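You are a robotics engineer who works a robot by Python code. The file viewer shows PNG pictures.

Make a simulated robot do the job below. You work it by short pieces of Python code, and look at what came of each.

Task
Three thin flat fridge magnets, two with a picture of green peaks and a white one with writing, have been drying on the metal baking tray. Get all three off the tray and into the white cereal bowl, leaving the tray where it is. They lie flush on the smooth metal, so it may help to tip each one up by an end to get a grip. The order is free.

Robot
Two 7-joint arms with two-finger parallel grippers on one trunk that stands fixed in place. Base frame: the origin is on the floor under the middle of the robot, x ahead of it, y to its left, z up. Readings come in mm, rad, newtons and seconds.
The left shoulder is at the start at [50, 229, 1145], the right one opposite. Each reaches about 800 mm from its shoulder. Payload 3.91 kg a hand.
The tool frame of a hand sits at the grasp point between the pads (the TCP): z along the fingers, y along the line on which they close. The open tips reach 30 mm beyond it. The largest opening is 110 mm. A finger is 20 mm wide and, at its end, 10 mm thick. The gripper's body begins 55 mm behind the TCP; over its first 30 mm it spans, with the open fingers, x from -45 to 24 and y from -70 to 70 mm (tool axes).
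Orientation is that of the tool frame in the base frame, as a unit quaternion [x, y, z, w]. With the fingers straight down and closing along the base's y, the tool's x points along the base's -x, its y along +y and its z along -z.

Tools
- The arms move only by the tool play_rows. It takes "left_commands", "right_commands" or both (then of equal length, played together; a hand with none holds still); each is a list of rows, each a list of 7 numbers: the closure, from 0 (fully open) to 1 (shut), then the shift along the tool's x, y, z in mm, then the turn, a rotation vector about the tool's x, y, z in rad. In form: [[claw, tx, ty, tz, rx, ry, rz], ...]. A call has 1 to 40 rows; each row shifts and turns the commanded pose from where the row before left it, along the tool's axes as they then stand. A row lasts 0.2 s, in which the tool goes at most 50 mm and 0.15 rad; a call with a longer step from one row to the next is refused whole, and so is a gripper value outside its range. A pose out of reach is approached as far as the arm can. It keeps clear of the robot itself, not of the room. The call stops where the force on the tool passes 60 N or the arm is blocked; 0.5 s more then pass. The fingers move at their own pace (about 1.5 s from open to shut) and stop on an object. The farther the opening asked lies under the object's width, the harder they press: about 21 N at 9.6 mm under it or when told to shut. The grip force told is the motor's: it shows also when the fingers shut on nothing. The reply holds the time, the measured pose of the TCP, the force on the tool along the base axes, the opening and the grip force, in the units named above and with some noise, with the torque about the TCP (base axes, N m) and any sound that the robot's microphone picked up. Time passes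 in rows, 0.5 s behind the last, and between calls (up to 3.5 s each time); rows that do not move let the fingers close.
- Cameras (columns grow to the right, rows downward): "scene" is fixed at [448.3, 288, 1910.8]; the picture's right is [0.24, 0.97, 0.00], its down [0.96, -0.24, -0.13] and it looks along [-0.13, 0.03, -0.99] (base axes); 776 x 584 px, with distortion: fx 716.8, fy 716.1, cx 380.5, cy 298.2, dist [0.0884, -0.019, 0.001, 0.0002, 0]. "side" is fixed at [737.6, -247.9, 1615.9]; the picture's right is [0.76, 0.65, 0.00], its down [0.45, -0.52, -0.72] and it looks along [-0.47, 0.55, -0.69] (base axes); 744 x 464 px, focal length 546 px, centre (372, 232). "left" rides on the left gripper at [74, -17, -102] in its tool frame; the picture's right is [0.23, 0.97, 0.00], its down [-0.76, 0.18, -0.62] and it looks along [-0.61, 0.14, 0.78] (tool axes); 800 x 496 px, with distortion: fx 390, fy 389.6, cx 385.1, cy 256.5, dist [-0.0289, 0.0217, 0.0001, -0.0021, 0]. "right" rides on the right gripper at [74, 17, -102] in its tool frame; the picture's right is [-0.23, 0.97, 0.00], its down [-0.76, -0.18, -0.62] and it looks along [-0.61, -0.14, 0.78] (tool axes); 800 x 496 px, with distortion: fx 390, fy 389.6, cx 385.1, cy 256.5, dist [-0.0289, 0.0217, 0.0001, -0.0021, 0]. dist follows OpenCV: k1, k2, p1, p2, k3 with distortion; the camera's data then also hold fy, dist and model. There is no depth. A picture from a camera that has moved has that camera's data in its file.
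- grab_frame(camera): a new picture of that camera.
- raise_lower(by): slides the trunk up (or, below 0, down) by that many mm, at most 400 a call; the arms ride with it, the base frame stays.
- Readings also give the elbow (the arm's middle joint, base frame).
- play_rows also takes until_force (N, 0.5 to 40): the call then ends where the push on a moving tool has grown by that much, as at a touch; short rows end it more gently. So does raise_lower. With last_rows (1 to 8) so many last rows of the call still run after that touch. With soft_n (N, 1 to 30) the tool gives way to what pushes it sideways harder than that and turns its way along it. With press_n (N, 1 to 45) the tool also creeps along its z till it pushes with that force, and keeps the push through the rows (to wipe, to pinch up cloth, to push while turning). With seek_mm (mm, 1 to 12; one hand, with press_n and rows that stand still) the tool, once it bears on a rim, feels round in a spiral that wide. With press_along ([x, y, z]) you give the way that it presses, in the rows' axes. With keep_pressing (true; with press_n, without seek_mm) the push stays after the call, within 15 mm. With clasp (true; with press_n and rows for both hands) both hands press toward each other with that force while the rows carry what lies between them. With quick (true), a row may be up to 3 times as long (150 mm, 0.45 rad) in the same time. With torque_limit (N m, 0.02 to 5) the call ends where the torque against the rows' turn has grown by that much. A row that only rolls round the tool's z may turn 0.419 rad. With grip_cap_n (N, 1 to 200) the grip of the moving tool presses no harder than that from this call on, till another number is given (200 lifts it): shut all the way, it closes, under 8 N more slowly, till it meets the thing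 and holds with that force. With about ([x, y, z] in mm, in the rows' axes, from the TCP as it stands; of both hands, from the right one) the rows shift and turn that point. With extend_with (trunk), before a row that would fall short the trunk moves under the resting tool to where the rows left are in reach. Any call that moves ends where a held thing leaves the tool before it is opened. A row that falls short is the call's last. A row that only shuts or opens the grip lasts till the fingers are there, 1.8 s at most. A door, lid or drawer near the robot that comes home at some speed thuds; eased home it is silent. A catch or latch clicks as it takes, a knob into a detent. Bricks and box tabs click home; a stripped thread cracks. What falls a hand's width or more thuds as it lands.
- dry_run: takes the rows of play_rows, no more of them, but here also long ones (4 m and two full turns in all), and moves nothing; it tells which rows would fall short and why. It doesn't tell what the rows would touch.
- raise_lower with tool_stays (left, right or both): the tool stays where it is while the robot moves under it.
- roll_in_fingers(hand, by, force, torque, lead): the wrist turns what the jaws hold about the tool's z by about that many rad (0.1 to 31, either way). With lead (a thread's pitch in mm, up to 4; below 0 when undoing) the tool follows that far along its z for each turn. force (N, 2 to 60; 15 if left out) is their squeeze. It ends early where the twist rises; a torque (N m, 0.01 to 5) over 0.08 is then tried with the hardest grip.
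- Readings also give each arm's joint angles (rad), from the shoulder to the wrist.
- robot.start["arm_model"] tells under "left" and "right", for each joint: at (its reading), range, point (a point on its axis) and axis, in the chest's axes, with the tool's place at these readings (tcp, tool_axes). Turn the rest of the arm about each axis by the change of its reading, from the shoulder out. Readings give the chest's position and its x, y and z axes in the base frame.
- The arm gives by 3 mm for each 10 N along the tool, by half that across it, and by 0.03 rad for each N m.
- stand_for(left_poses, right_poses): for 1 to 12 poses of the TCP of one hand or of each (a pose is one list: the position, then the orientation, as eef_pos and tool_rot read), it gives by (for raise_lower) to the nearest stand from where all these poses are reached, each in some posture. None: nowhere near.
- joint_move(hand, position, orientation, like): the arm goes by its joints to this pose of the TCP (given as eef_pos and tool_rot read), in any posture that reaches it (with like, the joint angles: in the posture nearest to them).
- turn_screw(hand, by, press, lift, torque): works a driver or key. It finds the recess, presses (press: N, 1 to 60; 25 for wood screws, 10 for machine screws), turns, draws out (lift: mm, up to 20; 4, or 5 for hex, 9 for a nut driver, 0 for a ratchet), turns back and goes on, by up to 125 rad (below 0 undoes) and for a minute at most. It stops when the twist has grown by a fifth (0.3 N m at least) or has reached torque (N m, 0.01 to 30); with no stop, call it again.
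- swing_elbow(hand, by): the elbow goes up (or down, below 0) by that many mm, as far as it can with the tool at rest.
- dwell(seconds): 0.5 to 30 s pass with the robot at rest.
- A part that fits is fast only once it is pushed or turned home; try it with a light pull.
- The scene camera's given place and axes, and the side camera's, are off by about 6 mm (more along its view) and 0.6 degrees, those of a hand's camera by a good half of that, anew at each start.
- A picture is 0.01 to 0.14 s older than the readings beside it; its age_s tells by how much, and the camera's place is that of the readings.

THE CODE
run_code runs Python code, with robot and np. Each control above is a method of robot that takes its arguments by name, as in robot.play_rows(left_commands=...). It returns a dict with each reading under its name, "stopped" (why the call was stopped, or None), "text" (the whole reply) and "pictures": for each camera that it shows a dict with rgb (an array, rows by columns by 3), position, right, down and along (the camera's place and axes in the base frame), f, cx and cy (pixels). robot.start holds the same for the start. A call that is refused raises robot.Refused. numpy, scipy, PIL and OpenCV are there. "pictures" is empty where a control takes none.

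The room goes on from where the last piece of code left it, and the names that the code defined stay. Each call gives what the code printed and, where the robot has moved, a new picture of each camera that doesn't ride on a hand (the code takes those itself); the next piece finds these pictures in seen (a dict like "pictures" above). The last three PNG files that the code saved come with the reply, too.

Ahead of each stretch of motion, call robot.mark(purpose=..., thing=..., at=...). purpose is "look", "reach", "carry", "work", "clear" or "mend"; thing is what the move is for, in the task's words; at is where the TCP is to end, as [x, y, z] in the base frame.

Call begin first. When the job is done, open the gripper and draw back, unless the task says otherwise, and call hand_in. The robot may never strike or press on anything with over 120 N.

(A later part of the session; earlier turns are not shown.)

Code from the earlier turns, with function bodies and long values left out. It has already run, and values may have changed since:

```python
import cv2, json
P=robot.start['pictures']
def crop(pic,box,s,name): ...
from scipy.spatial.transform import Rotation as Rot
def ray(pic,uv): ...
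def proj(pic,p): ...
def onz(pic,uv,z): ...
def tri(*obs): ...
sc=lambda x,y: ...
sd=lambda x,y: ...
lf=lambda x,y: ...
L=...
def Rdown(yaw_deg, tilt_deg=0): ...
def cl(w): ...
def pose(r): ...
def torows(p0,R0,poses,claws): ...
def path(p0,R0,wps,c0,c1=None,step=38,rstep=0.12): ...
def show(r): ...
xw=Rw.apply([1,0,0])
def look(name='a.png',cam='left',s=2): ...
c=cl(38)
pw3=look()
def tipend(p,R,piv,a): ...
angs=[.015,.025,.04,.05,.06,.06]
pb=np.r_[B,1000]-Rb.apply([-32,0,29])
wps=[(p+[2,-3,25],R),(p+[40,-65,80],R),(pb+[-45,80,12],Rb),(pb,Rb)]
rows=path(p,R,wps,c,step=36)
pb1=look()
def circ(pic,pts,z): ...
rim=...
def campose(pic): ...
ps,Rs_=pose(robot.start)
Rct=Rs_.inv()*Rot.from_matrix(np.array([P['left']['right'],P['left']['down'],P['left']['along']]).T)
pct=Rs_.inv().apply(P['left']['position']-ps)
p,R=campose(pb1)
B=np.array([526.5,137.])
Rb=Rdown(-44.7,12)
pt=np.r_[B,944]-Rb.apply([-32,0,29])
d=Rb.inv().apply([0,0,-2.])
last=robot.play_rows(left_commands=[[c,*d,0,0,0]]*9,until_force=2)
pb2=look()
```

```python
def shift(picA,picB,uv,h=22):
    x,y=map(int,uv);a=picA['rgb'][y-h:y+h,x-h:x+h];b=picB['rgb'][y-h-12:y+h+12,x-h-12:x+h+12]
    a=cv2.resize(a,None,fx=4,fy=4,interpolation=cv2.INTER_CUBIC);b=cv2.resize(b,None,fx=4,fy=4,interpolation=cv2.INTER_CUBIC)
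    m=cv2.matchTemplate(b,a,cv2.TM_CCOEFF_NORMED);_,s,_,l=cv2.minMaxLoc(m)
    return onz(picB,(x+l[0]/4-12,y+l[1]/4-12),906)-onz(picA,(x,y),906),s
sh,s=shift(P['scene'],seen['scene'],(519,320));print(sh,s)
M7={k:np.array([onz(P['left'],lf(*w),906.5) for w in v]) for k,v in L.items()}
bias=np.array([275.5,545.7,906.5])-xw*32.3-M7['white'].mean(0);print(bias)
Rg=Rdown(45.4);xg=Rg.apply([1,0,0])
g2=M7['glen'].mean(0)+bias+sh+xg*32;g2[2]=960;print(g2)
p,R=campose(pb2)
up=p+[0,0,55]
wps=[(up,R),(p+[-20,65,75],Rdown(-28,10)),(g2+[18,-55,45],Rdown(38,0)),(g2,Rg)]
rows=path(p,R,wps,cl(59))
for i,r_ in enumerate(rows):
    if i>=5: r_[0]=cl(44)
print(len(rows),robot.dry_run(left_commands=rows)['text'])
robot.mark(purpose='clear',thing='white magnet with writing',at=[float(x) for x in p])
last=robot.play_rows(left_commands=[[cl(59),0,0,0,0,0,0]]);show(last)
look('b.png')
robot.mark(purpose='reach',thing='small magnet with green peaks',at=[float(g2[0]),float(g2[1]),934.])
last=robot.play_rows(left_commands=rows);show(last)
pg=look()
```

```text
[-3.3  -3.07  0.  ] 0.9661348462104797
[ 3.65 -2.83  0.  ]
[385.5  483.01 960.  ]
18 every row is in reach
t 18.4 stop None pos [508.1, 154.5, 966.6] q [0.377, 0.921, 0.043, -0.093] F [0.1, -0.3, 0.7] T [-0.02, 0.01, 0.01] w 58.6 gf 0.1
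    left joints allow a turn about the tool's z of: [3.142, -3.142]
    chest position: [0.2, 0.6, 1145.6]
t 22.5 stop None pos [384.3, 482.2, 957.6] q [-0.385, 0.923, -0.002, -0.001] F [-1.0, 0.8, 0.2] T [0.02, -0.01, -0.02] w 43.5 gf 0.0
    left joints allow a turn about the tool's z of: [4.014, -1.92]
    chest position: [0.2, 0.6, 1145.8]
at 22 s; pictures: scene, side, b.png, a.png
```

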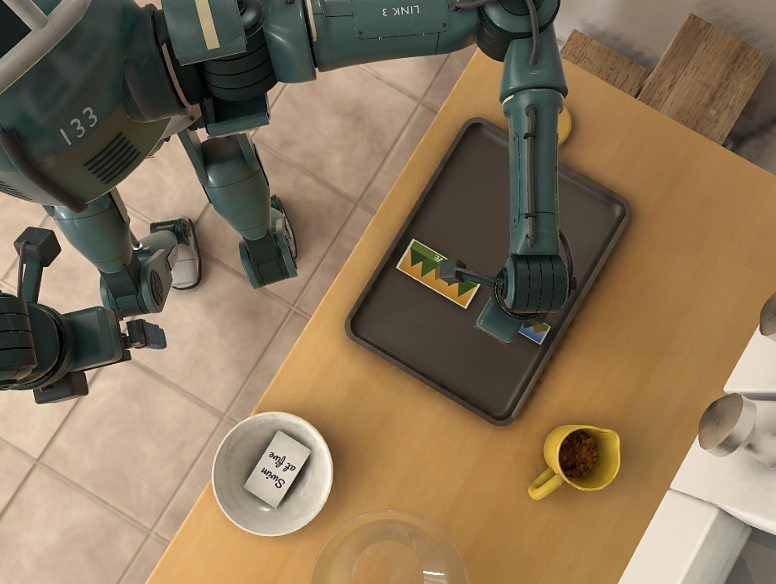

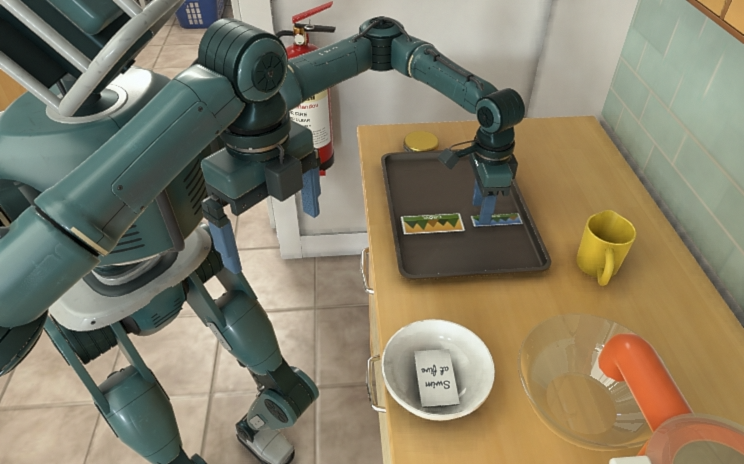

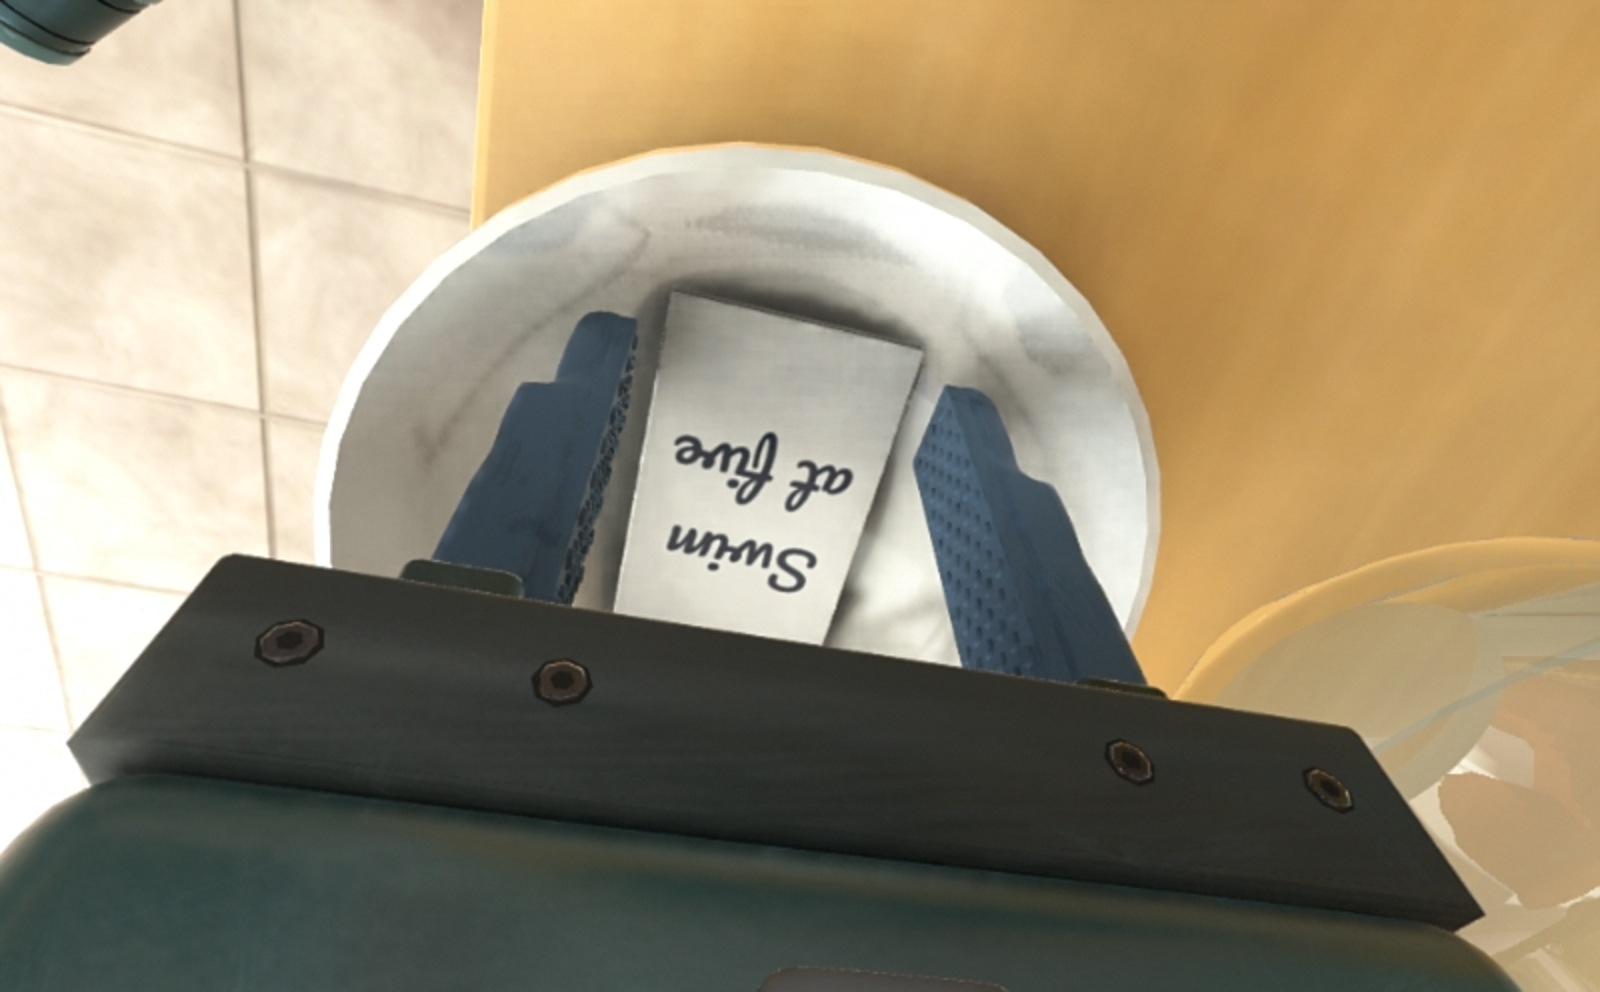

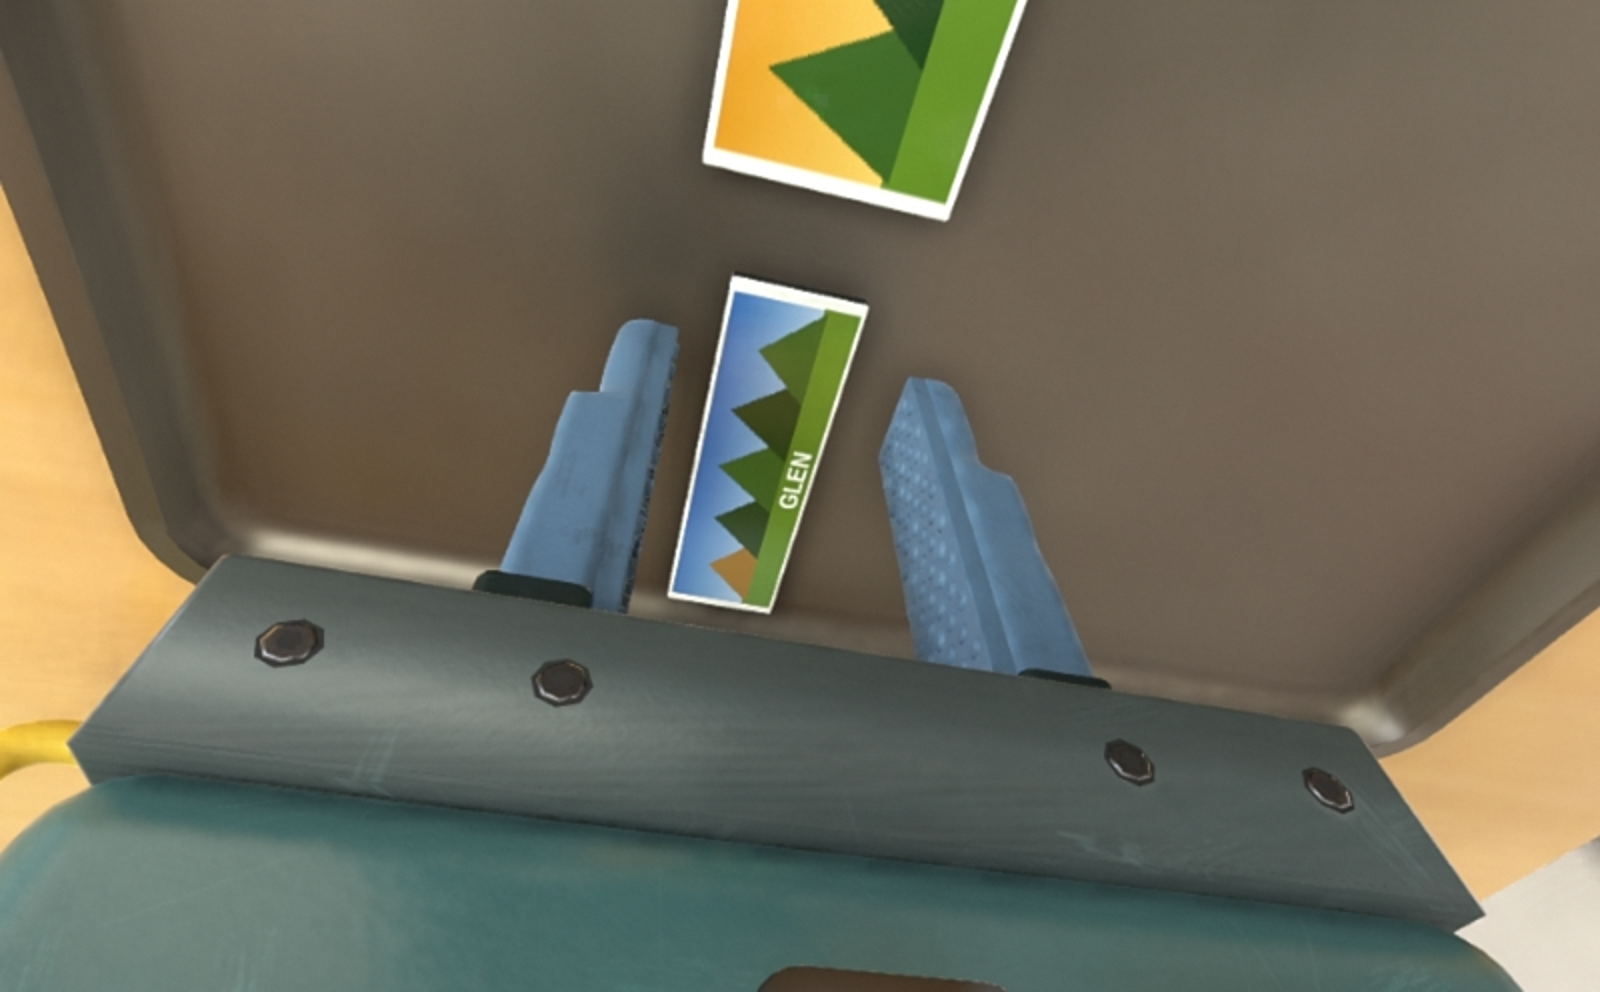

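```python
p,R=campose(pg);print(p,(Rg.inv()*R).as_rotvec()*1000)
def intool(pic,pts,z):
    p,R=campose(pic);q=np.array([onz(pic,lf(*b),z) for b in pts]);return R.inv().apply(q-p),q
print(intool(pg,[(733,275),(868,305),(769,613),(668,598)],906.5)[0])
print(intool(pg,[(678,328),(909,377),(878,455)],p[2]-30)[0])
print(intool(pg,[(703,161),(948,221),(728,0),(1027,0)],906.5))
print('white when held',intool(pw3,[(659,317),(933,374)],906.5)[0])
```

```text
[383.26 482.84 957.3 ] [5.7  5.93 2.5 ]
[[ 13.67 -11.67  50.94]
 [ 13.87  16.89  50.78]
 [-79.04  17.39  50.23]
 [-79.77 -10.91  50.39]]
[[  9.75 -20.37  30.18]
 [  9.99  24.15  29.92]
 [ -8.5   23.93  29.81]]
(array([[ 33.81, -21.42,  51.12],
       [ 34.  ,  26.87,  50.85],
       [ 59.71, -21.81,  51.28],
       [ 71.26,  26.59,  51.07]]), array([[374.67, 443.33, 906.5 ],
       [340.24, 477.19, 906.5 ],
       [356.71, 424.66, 906.5 ],
       [314.2 , 450.53, 906.5 ]]))
white when held [[ 12.65 -23.92  26.92]
 [ 13.05  27.36  26.98]]
at 22 s; pictures: none, as the robot has not moved
```

```python
c=cl(39)
rows=[[c,-.3,.3,5,-.0018,-.0018,-.001]]*3+[[c,0,0,3,0,0,0],[c,0,0,2,0,0,0]]+[[c,0,0,1,0,0,0]]*9+[[c,0,0,-.4,0,0,0]]
last=robot.play_rows(left_commands=rows,until_force=2.5,last_rows=1);show(last)
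pg2=look();print(campose(pg2)[0])
```

```text
t 25.7 stop None pos [385.4, 484.5, 933.1] q [-0.389, 0.921, 0.001, 0.0] F [-0.9, 0.5, 0.6] T [0.02, 0.0, 0.01] w 39.5 gf 0.1
    left joints allow a turn about the tool's z of: [4.014, -1.92]
    a touch in row 12; it went on from row 15
    chest position: [0.2, 0.6, 1145.8]
[384.46 486.12 933.36]
at 26 s; pictures: scene, side, a.png
```

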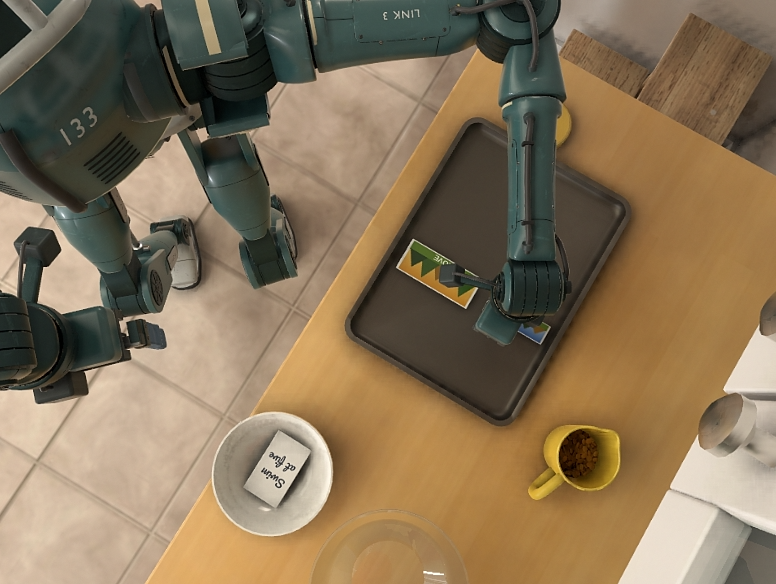

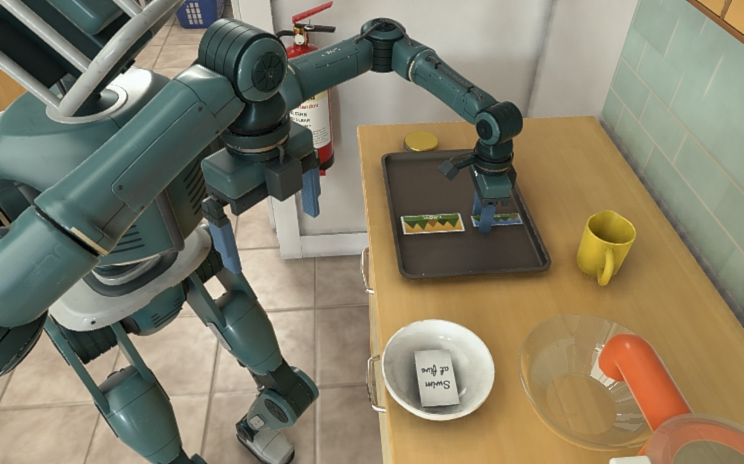

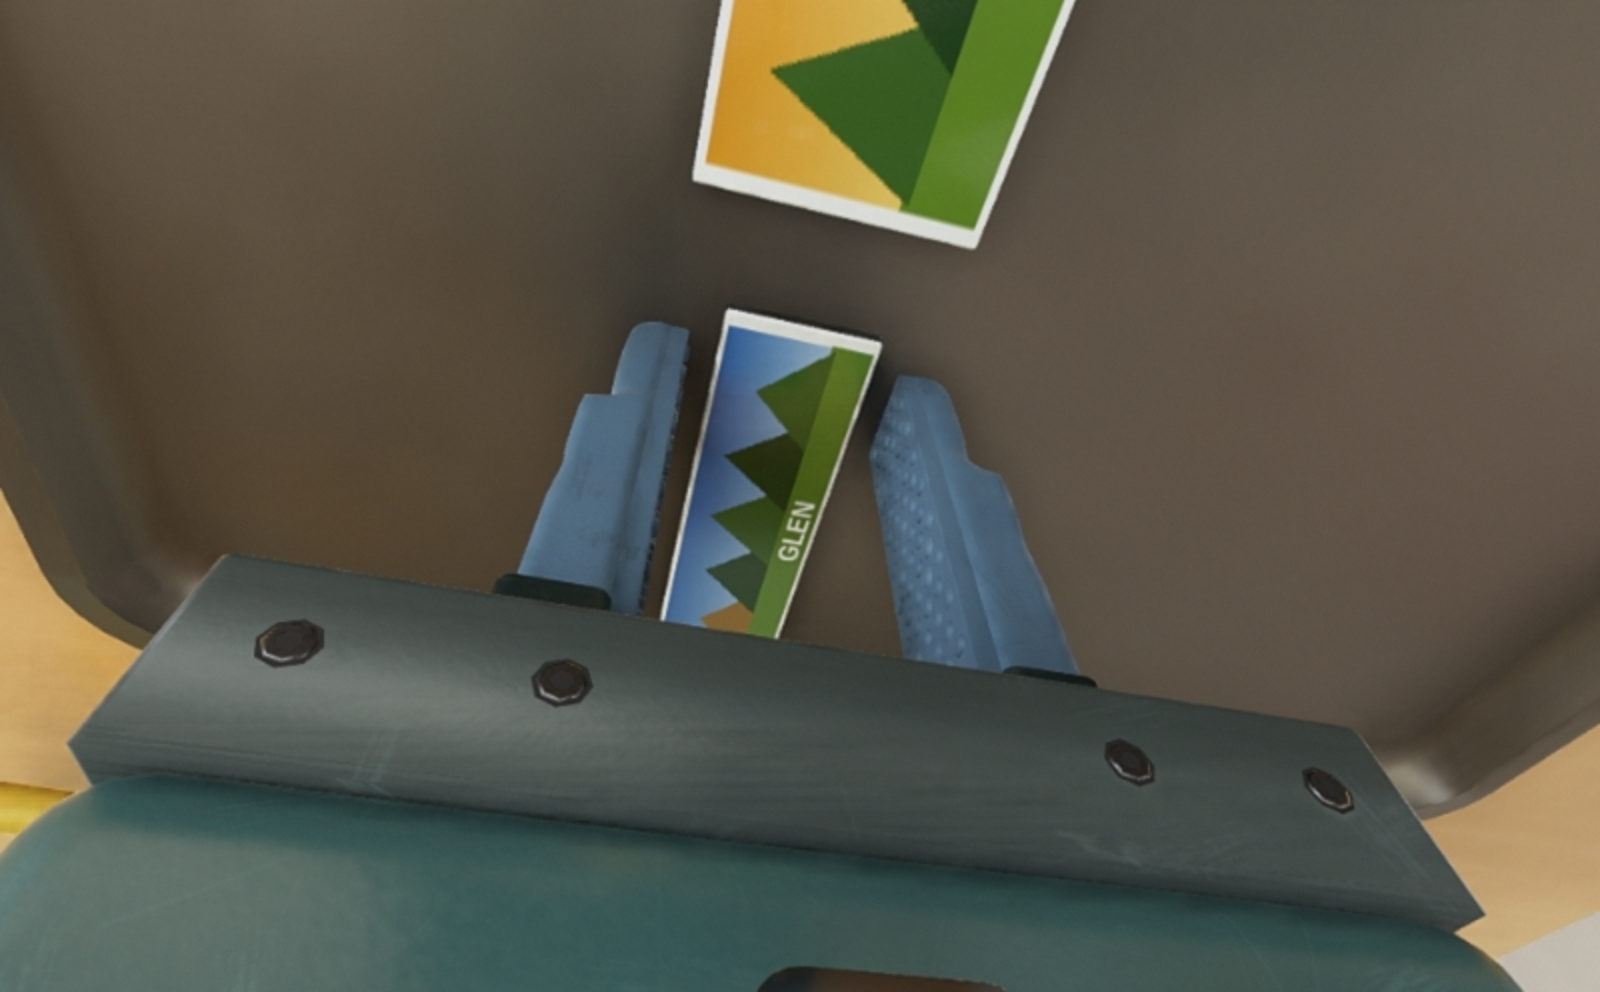

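```python
c=cl(15)
last=robot.play_rows(left_commands=[[c,0,0,0,0,0,0]]);show(last)
pg3=look('b.png')
if 24<last['left_grip_width']<31:
    p,R=pose(last);piv=np.array([-78,0,30.])
    robot.mark(purpose='work',thing='small magnet with green peaks',at=[float(x) for x in tipend(p,R,piv,sum(angs))])
    last=robot.play_rows(left_commands=[[c,0,0,-.15,0,a,0] for a in angs],about=list(piv));show(last)
    pg4=look()
```

```text
t 26.3 stop None pos [385.3, 484.3, 933.3] q [-0.389, 0.921, 0.001, 0.0] F [-0.1, -0.2, 0.6] T [0.0, 0.03, 0.02] w 28.4 gf 21.2
    left joints allow a turn about the tool's z of: [4.014, -1.92]
    chest position: [0.1, 0.5, 1145.8]
t 27.9 stop None pos [391.0, 491.3, 952.0] q [-0.386, 0.914, -0.045, -0.115] F [0.1, -0.5, -0.6] T [-0.02, -0.02, -0.04] w 28.5 gf 20.9
    left joints allow a turn about the tool's z of: [3.84, -2.094]
    chest position: [0.2, 0.6, 1145.8]
at 28 s; pictures: scene, side, b.png, a.png
```

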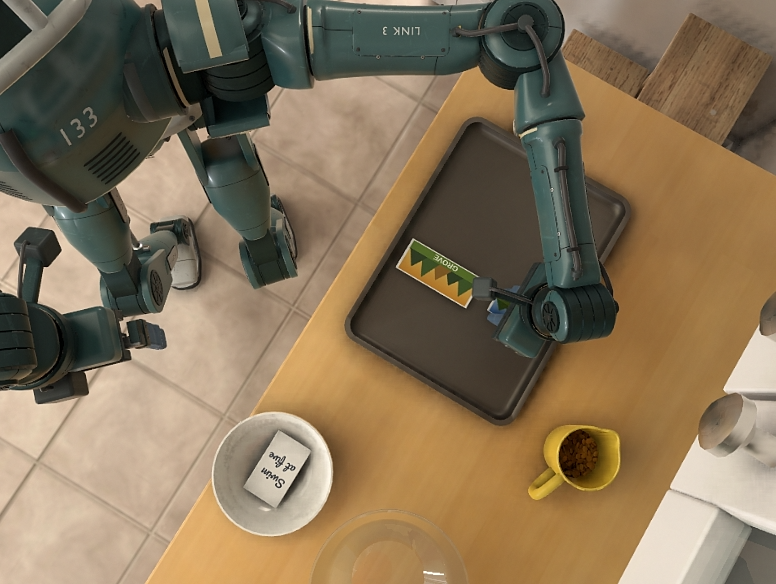

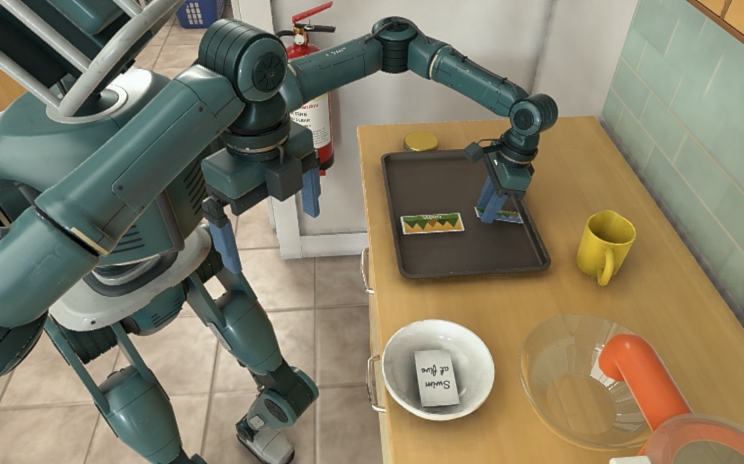

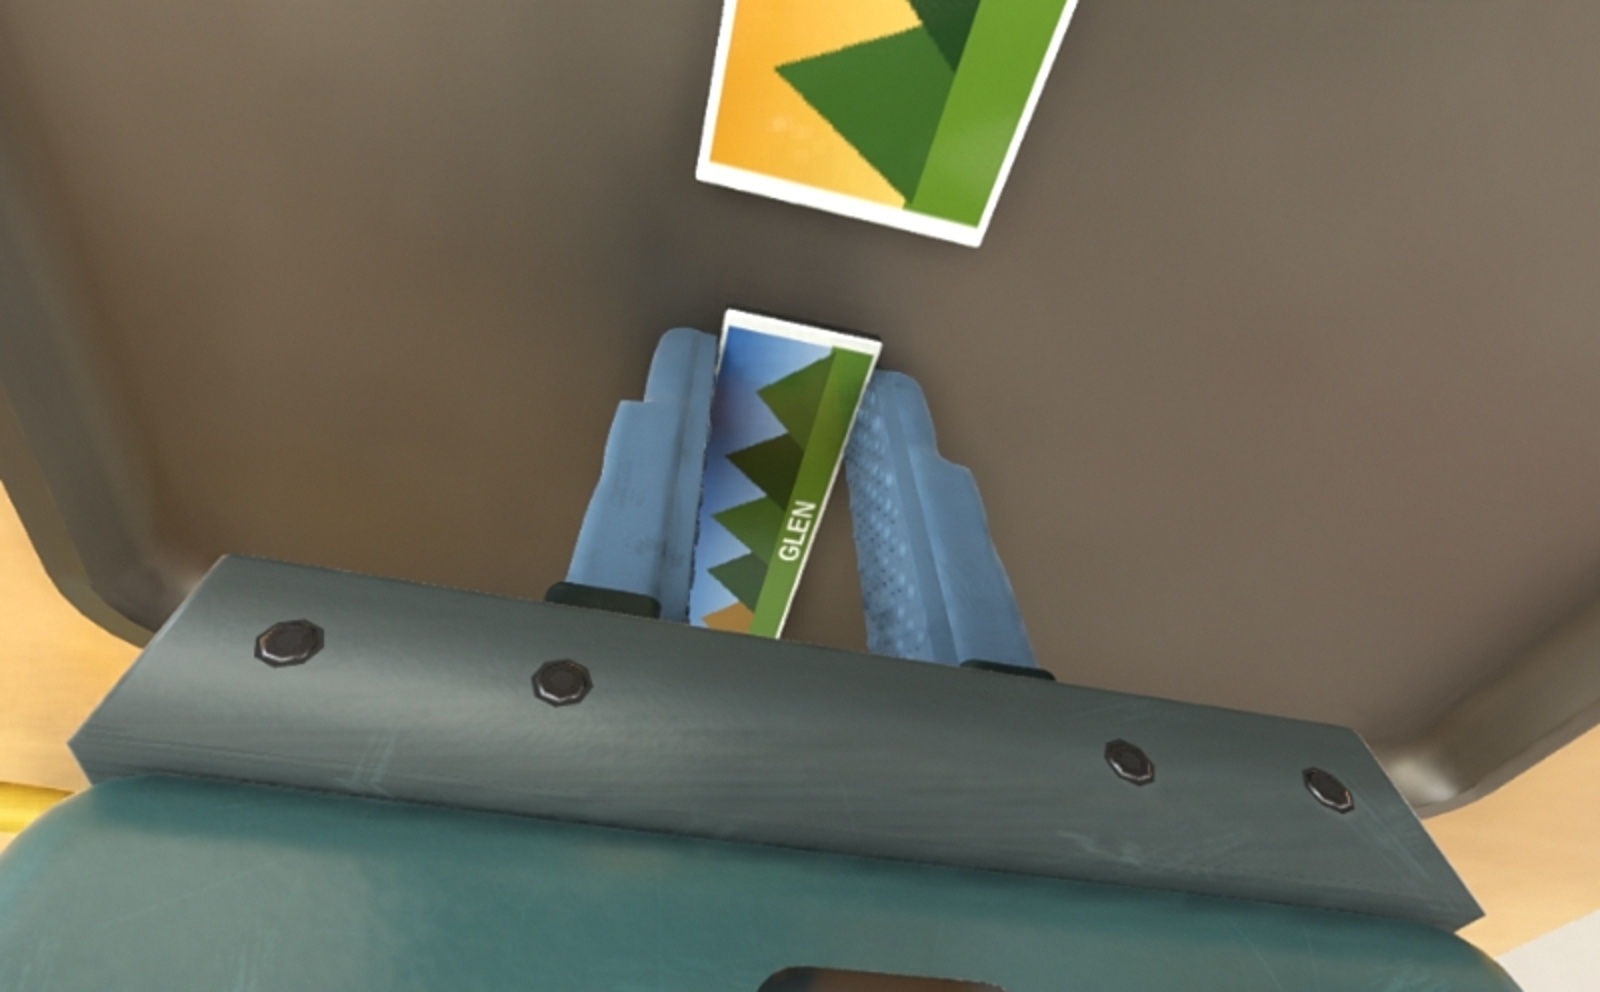

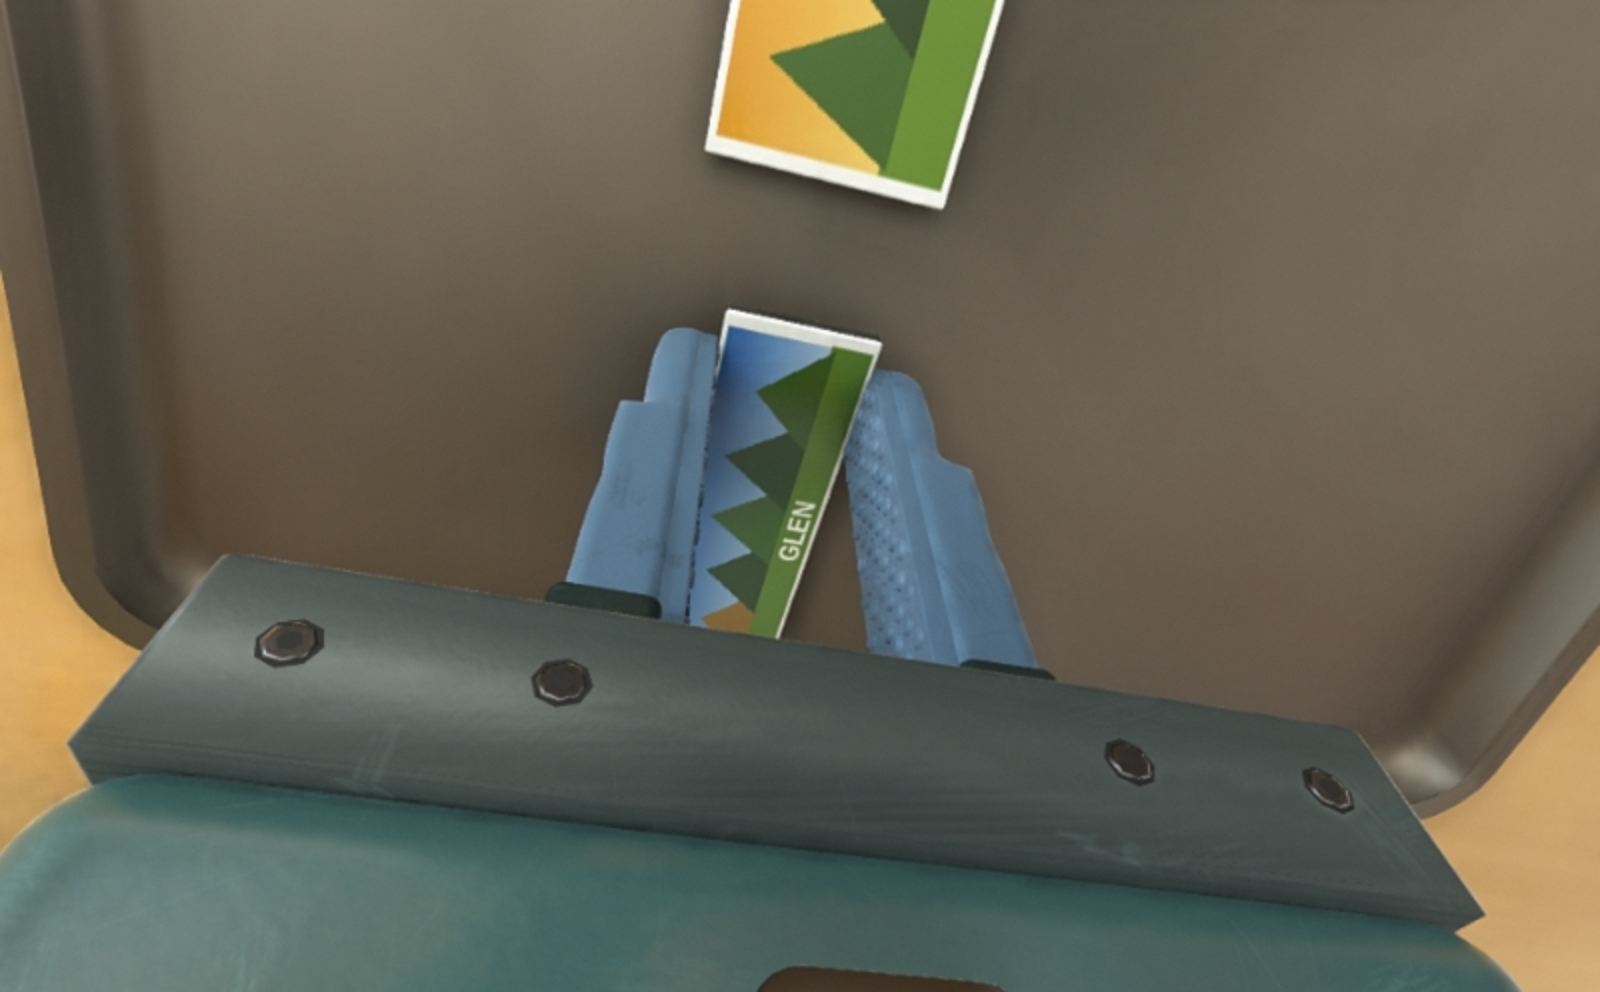

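```python
p,R=campose(pg4)
Rb=Rdown(45,5);mc=np.array([-31.5,0,29])
pt=np.r_[B,944]-Rb.apply(mc);print(pt)
wps=[(p+[-5,-5,28],R),(p+[10,-70,72],Rdown(45,12)),(np.r_[pt[:2]+[-18,55],1034],Rb),(np.r_[pt[:2],1012],Rb),(pt,Rb)]
rows=path(p,R,wps,c,step=34);print(len(rows),robot.dry_run(left_commands=rows)['text'])
def clearance(p,R,rows,pts):
    out=[]
    for r_ in rows:
        p=p+R.apply(r_[1:4]);R=R*Rot.from_rotvec(r_[4:]);q=p+R.apply(pts)
        rr=np.linalg.norm(q[:,:2]-B,axis=1);out.append(np.hypot(rr-77,q[:,2]-957).min())
    return np.array(out)
pts=np.array([[x,y,30] for x in np.linspace(-79,16,12) for y in (-15,0,15)]+[[10,25,30],[10,-25,30],[-10,25,30],[-10,-25,30]])
cc=clearance(p,R,rows,pts);print(cc)
assert cc.min()>15
robot.mark(purpose='carry',thing='small magnet with green peaks',at=[float(pt[0]),float(pt[1]),962.])
last=robot.play_rows(left_commands=rows);show(last)
if last['stopped'] is None:
    d=Rb.inv().apply([0,0,-2.])
    last=robot.play_rows(left_commands=[[c,*d,0,0,0]]*8,until_force=2);show(last)
pb3=look()
```

```text
[506.1  116.6  975.64]
16 every row is in reach
[273.78 268.78 246.5  215.56 186.34 155.93 124.89  94.51  67.37  49.35  43.66  40.77  35.1   32.1   27.53  29.  ]
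t 31.5 stop None pos [505.7, 114.1, 975.5] q [-0.383, 0.923, -0.015, -0.041] F [-0.5, -0.4, -0.1] T [-0.01, 0.02, 0.0] w 28.5 gf 20.9
    left joints allow a turn about the tool's z of: [4.712, -1.571]
    chest position: [0.0, 0.6, 1145.7]
t 33.7 stop stopped in row 8 (left hand): the force on the tool changed by as much as was asked; the commanded pose now lies on the row's line, as far along as the tool got pos [507.4, 116.7, 964.0] q [-0.383, 0.923, -0.015, -0.04] F [-0.3, 0.2, -0.2] T [0.05, 0.01, -0.02] w 28.5 gf 20.9
    left joints allow a turn about the tool's z of: [4.712, -1.571]
    chest position: [-0.2, 0.6, 1145.7]
    stopped in row 8 (left hand): the force on the tool changed by as much as was asked; the commanded pose now lies on the row's line, as far along as the tool got
at 34 s; pictures: scene, side, a.png
```

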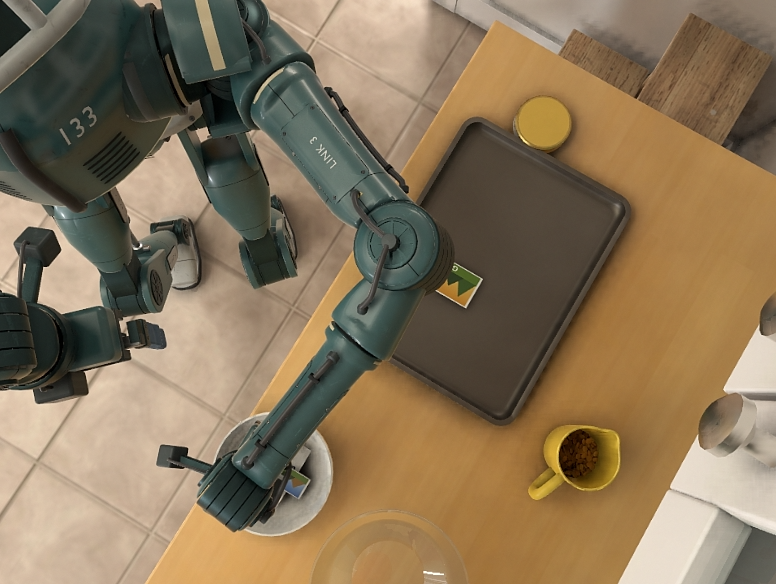

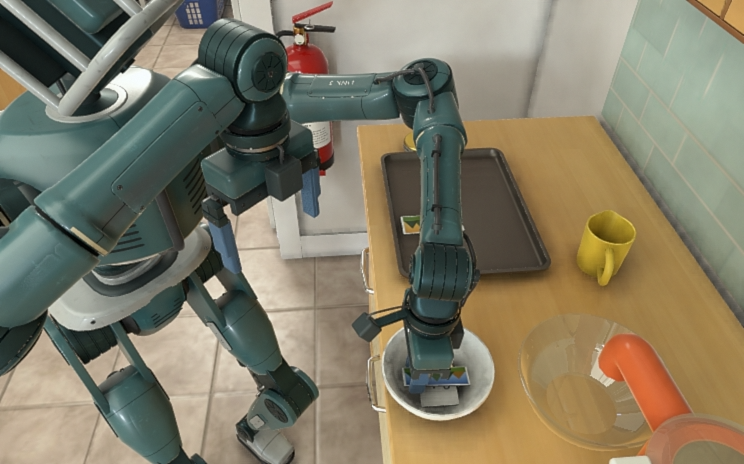

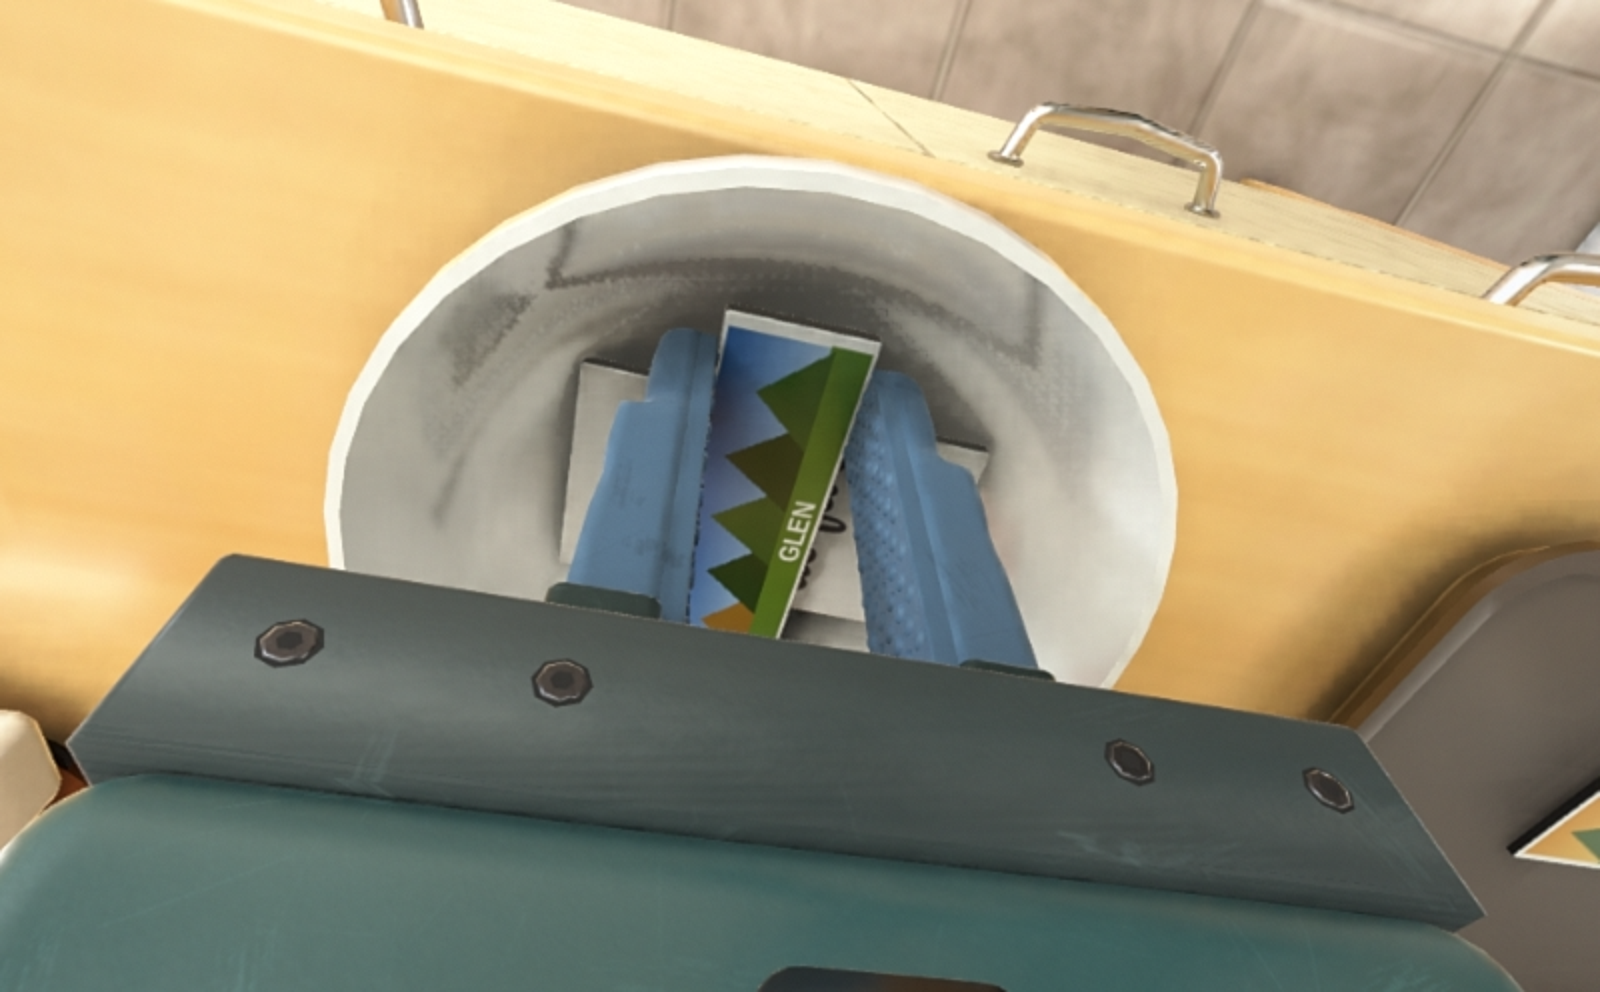

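```python
Rg=Rdown(45.4);g3=np.array([296.3,396.,960.])
p,R=campose(pb3)
wps=[(p+[0,0,45],R),(p+[-35,50,68],Rdown(45.2,3)),(g3+[35,-48,42],Rg),(g3,Rg)]
rows=path(p,R,wps,cl(36))
for i,r_ in enumerate(rows):
    if i>=3: r_[0]=cl(60)
print(len(rows),robot.dry_run(left_commands=rows)['text'])
ft=np.array([[x,y,30] for x in (-10,10) for y in (-40,-20,20,40)]);cc=clearance(p,R,rows,ft);print(cc);assert cc.min()>12
robot.mark(purpose='clear',thing='small magnet with green peaks',at=[float(x) for x in p])
last=robot.play_rows(left_commands=[[cl(36),0,0,0,0,0,0]]);show(last)
robot.mark(purpose='reach',thing='large magnet with green peaks',at=[float(g3[0]),float(g3[1]),933.5])
last=robot.play_rows(left_commands=rows);show(last)
pv=look()
```

```text
13 every row is in reach
[ 21.69  26.37  37.2   43.61  42.38  44.64  68.96 101.7  135.63 168.69 199.54 220.1  230.62]
t 34.2 stop None pos [507.4, 116.7, 964.0] q [-0.383, 0.923, -0.015, -0.041] F [0.2, 0.7, 0.4] T [0.02, 0.03, 0.05] w 36.3 gf 0.0
    left joints allow a turn about the tool's z of: [4.712, -1.571]
    chest position: [-0.1, 0.6, 1145.7]
t 37.2 stop None pos [295.7, 394.4, 961.3] q [-0.388, 0.922, 0.001, -0.001] F [0.0, 0.0, 1.7] T [0.03, 0.0, 0.01] w 60.5 gf 0.0
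    left joints allow a turn about the tool's z of: [4.363, -1.571]
    chest position: [-0.1, 0.6, 1145.5]
at 37 s; pictures: scene, side, a.png
```

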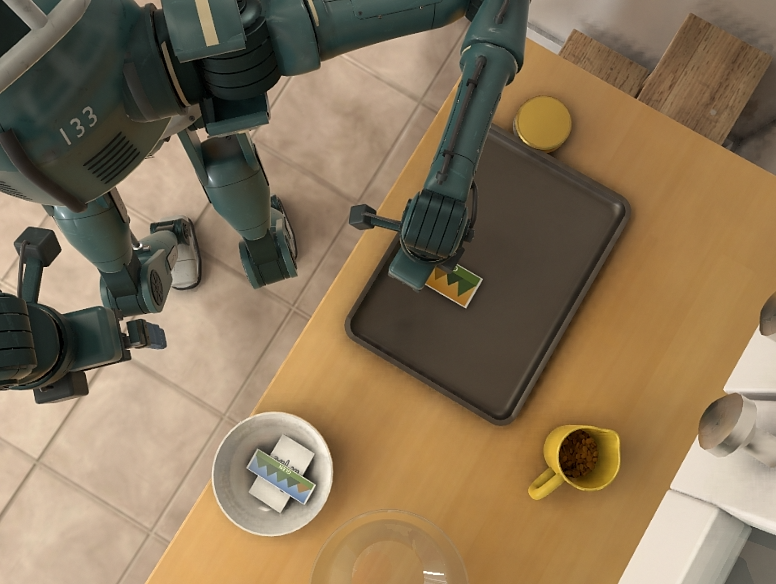

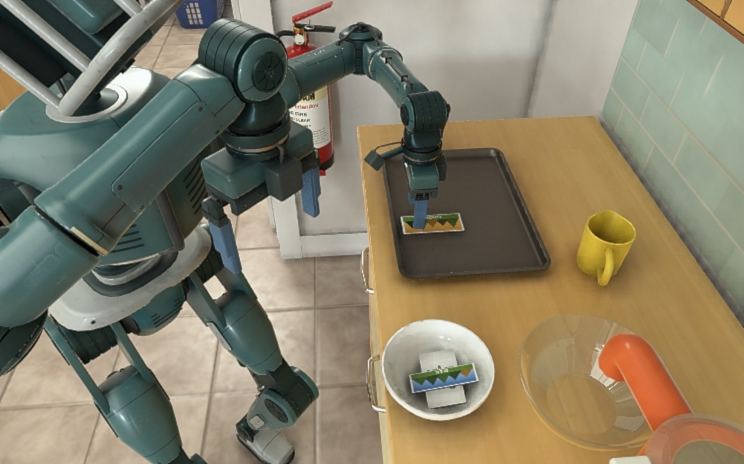

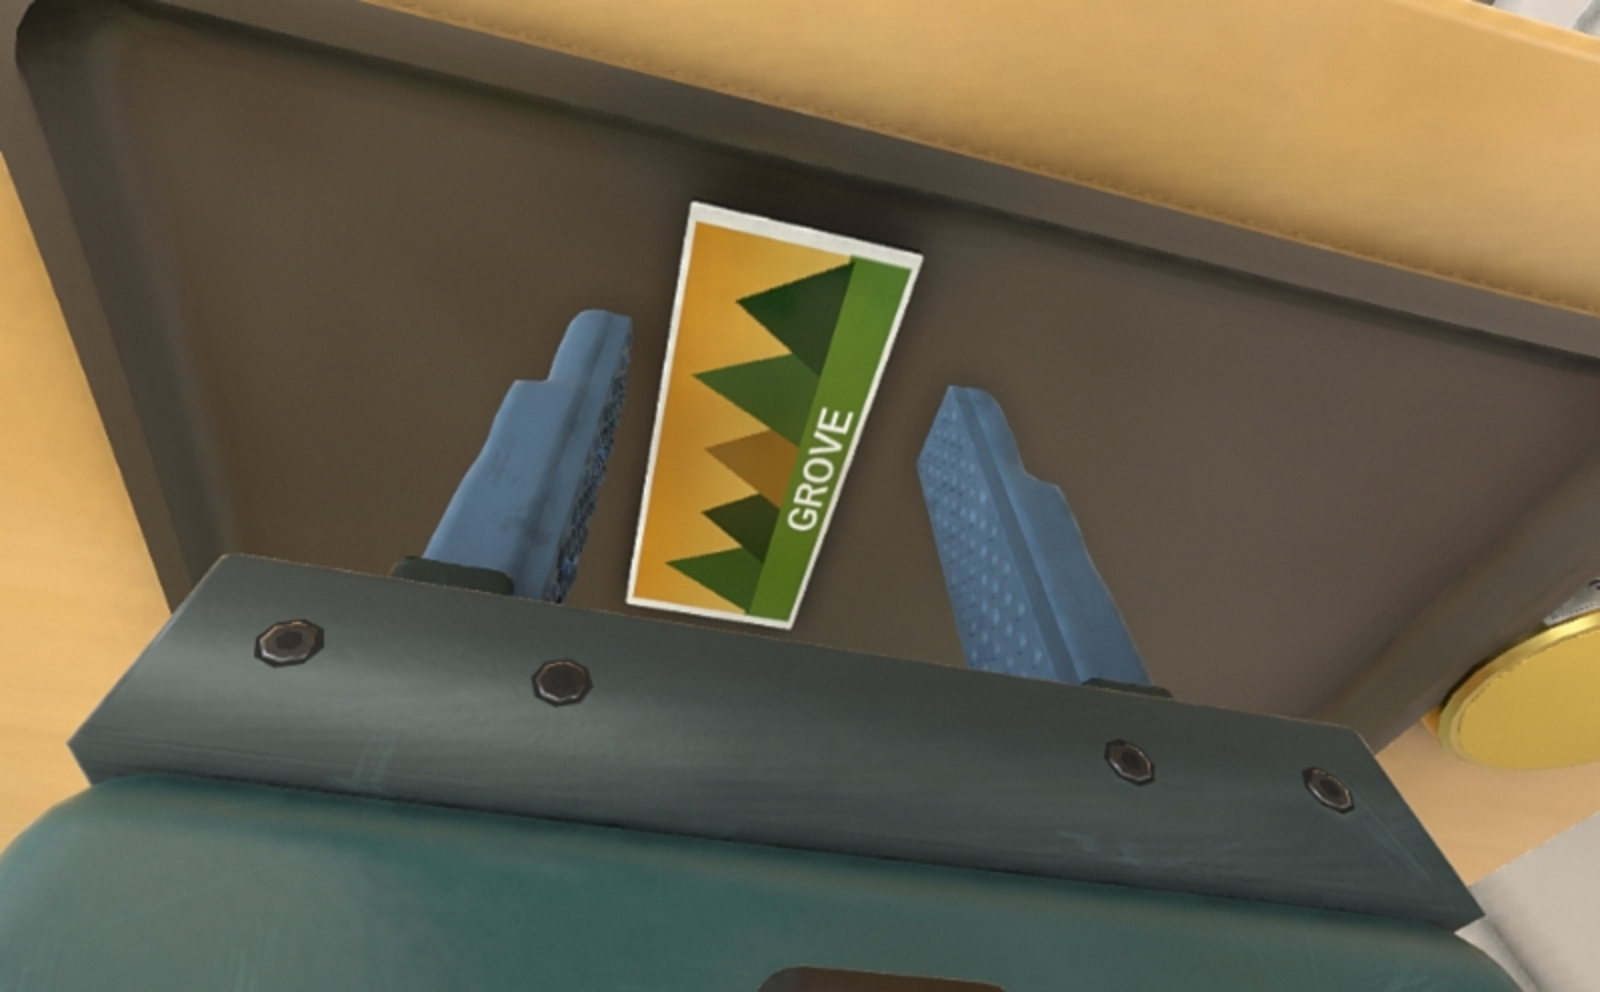

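```python
p,R=campose(pv);print(p,(Rg.inv()*R).as_rotvec()*1000)
q=intool(pv,[(693,201),(923,255),(790,629),(627,602)],906.5)[0];print(q)
f=intool(pv,[(631,318),(950,386),(917,465)],p[2]-30)[0];print(f)
dy=(q[:2,1].mean()*.78+q[2:,1].mean()*.22)-f[:2,1].mean();print('dy',dy)
assert abs(dy)<4
c=cl(60)
dyy=np.sign(dy)*max(0,abs(dy)-.5)
rows=[[c,0,dyy/4,5,0,0,0]]*4+[[c,0,0,2.5,0,0,0]]+[[c,0,0,1,0,0,0]]*10+[[c,0,0,-.4,0,0,0]]
last=robot.play_rows(left_commands=rows,until_force=2.5,last_rows=1);show(last)
pv2=look();print(campose(pv2)[0])
```

```text
[294.76 395.1  962.24] [-0.19  5.35 -2.23]
[[ 24.74 -22.13  55.87]
 [ 24.93  25.83  55.88]
 [-89.24  26.11  55.27]
 [-88.92 -21.8   55.26]]
[[  9.82 -28.97  30.05]
 [  9.9   32.58  30.06]
 [ -9.12  32.66  29.96]]
dy 0.11158561985321347
t 40.5 stop None pos [296.7, 393.7, 933.2] q [-0.388, 0.922, 0.001, -0.001] F [-0.7, 0.5, -0.2] T [-0.01, 0.02, -0.01] w 60.5 gf 0.2
    left joints allow a turn about the tool's z of: [4.363, -1.571]
    a touch in row 13; it went on from row 16
    chest position: [-0.1, 0.6, 1145.5]
[294.81 396.61 933.5 ]
at 41 s; pictures: scene, side, a.png
```

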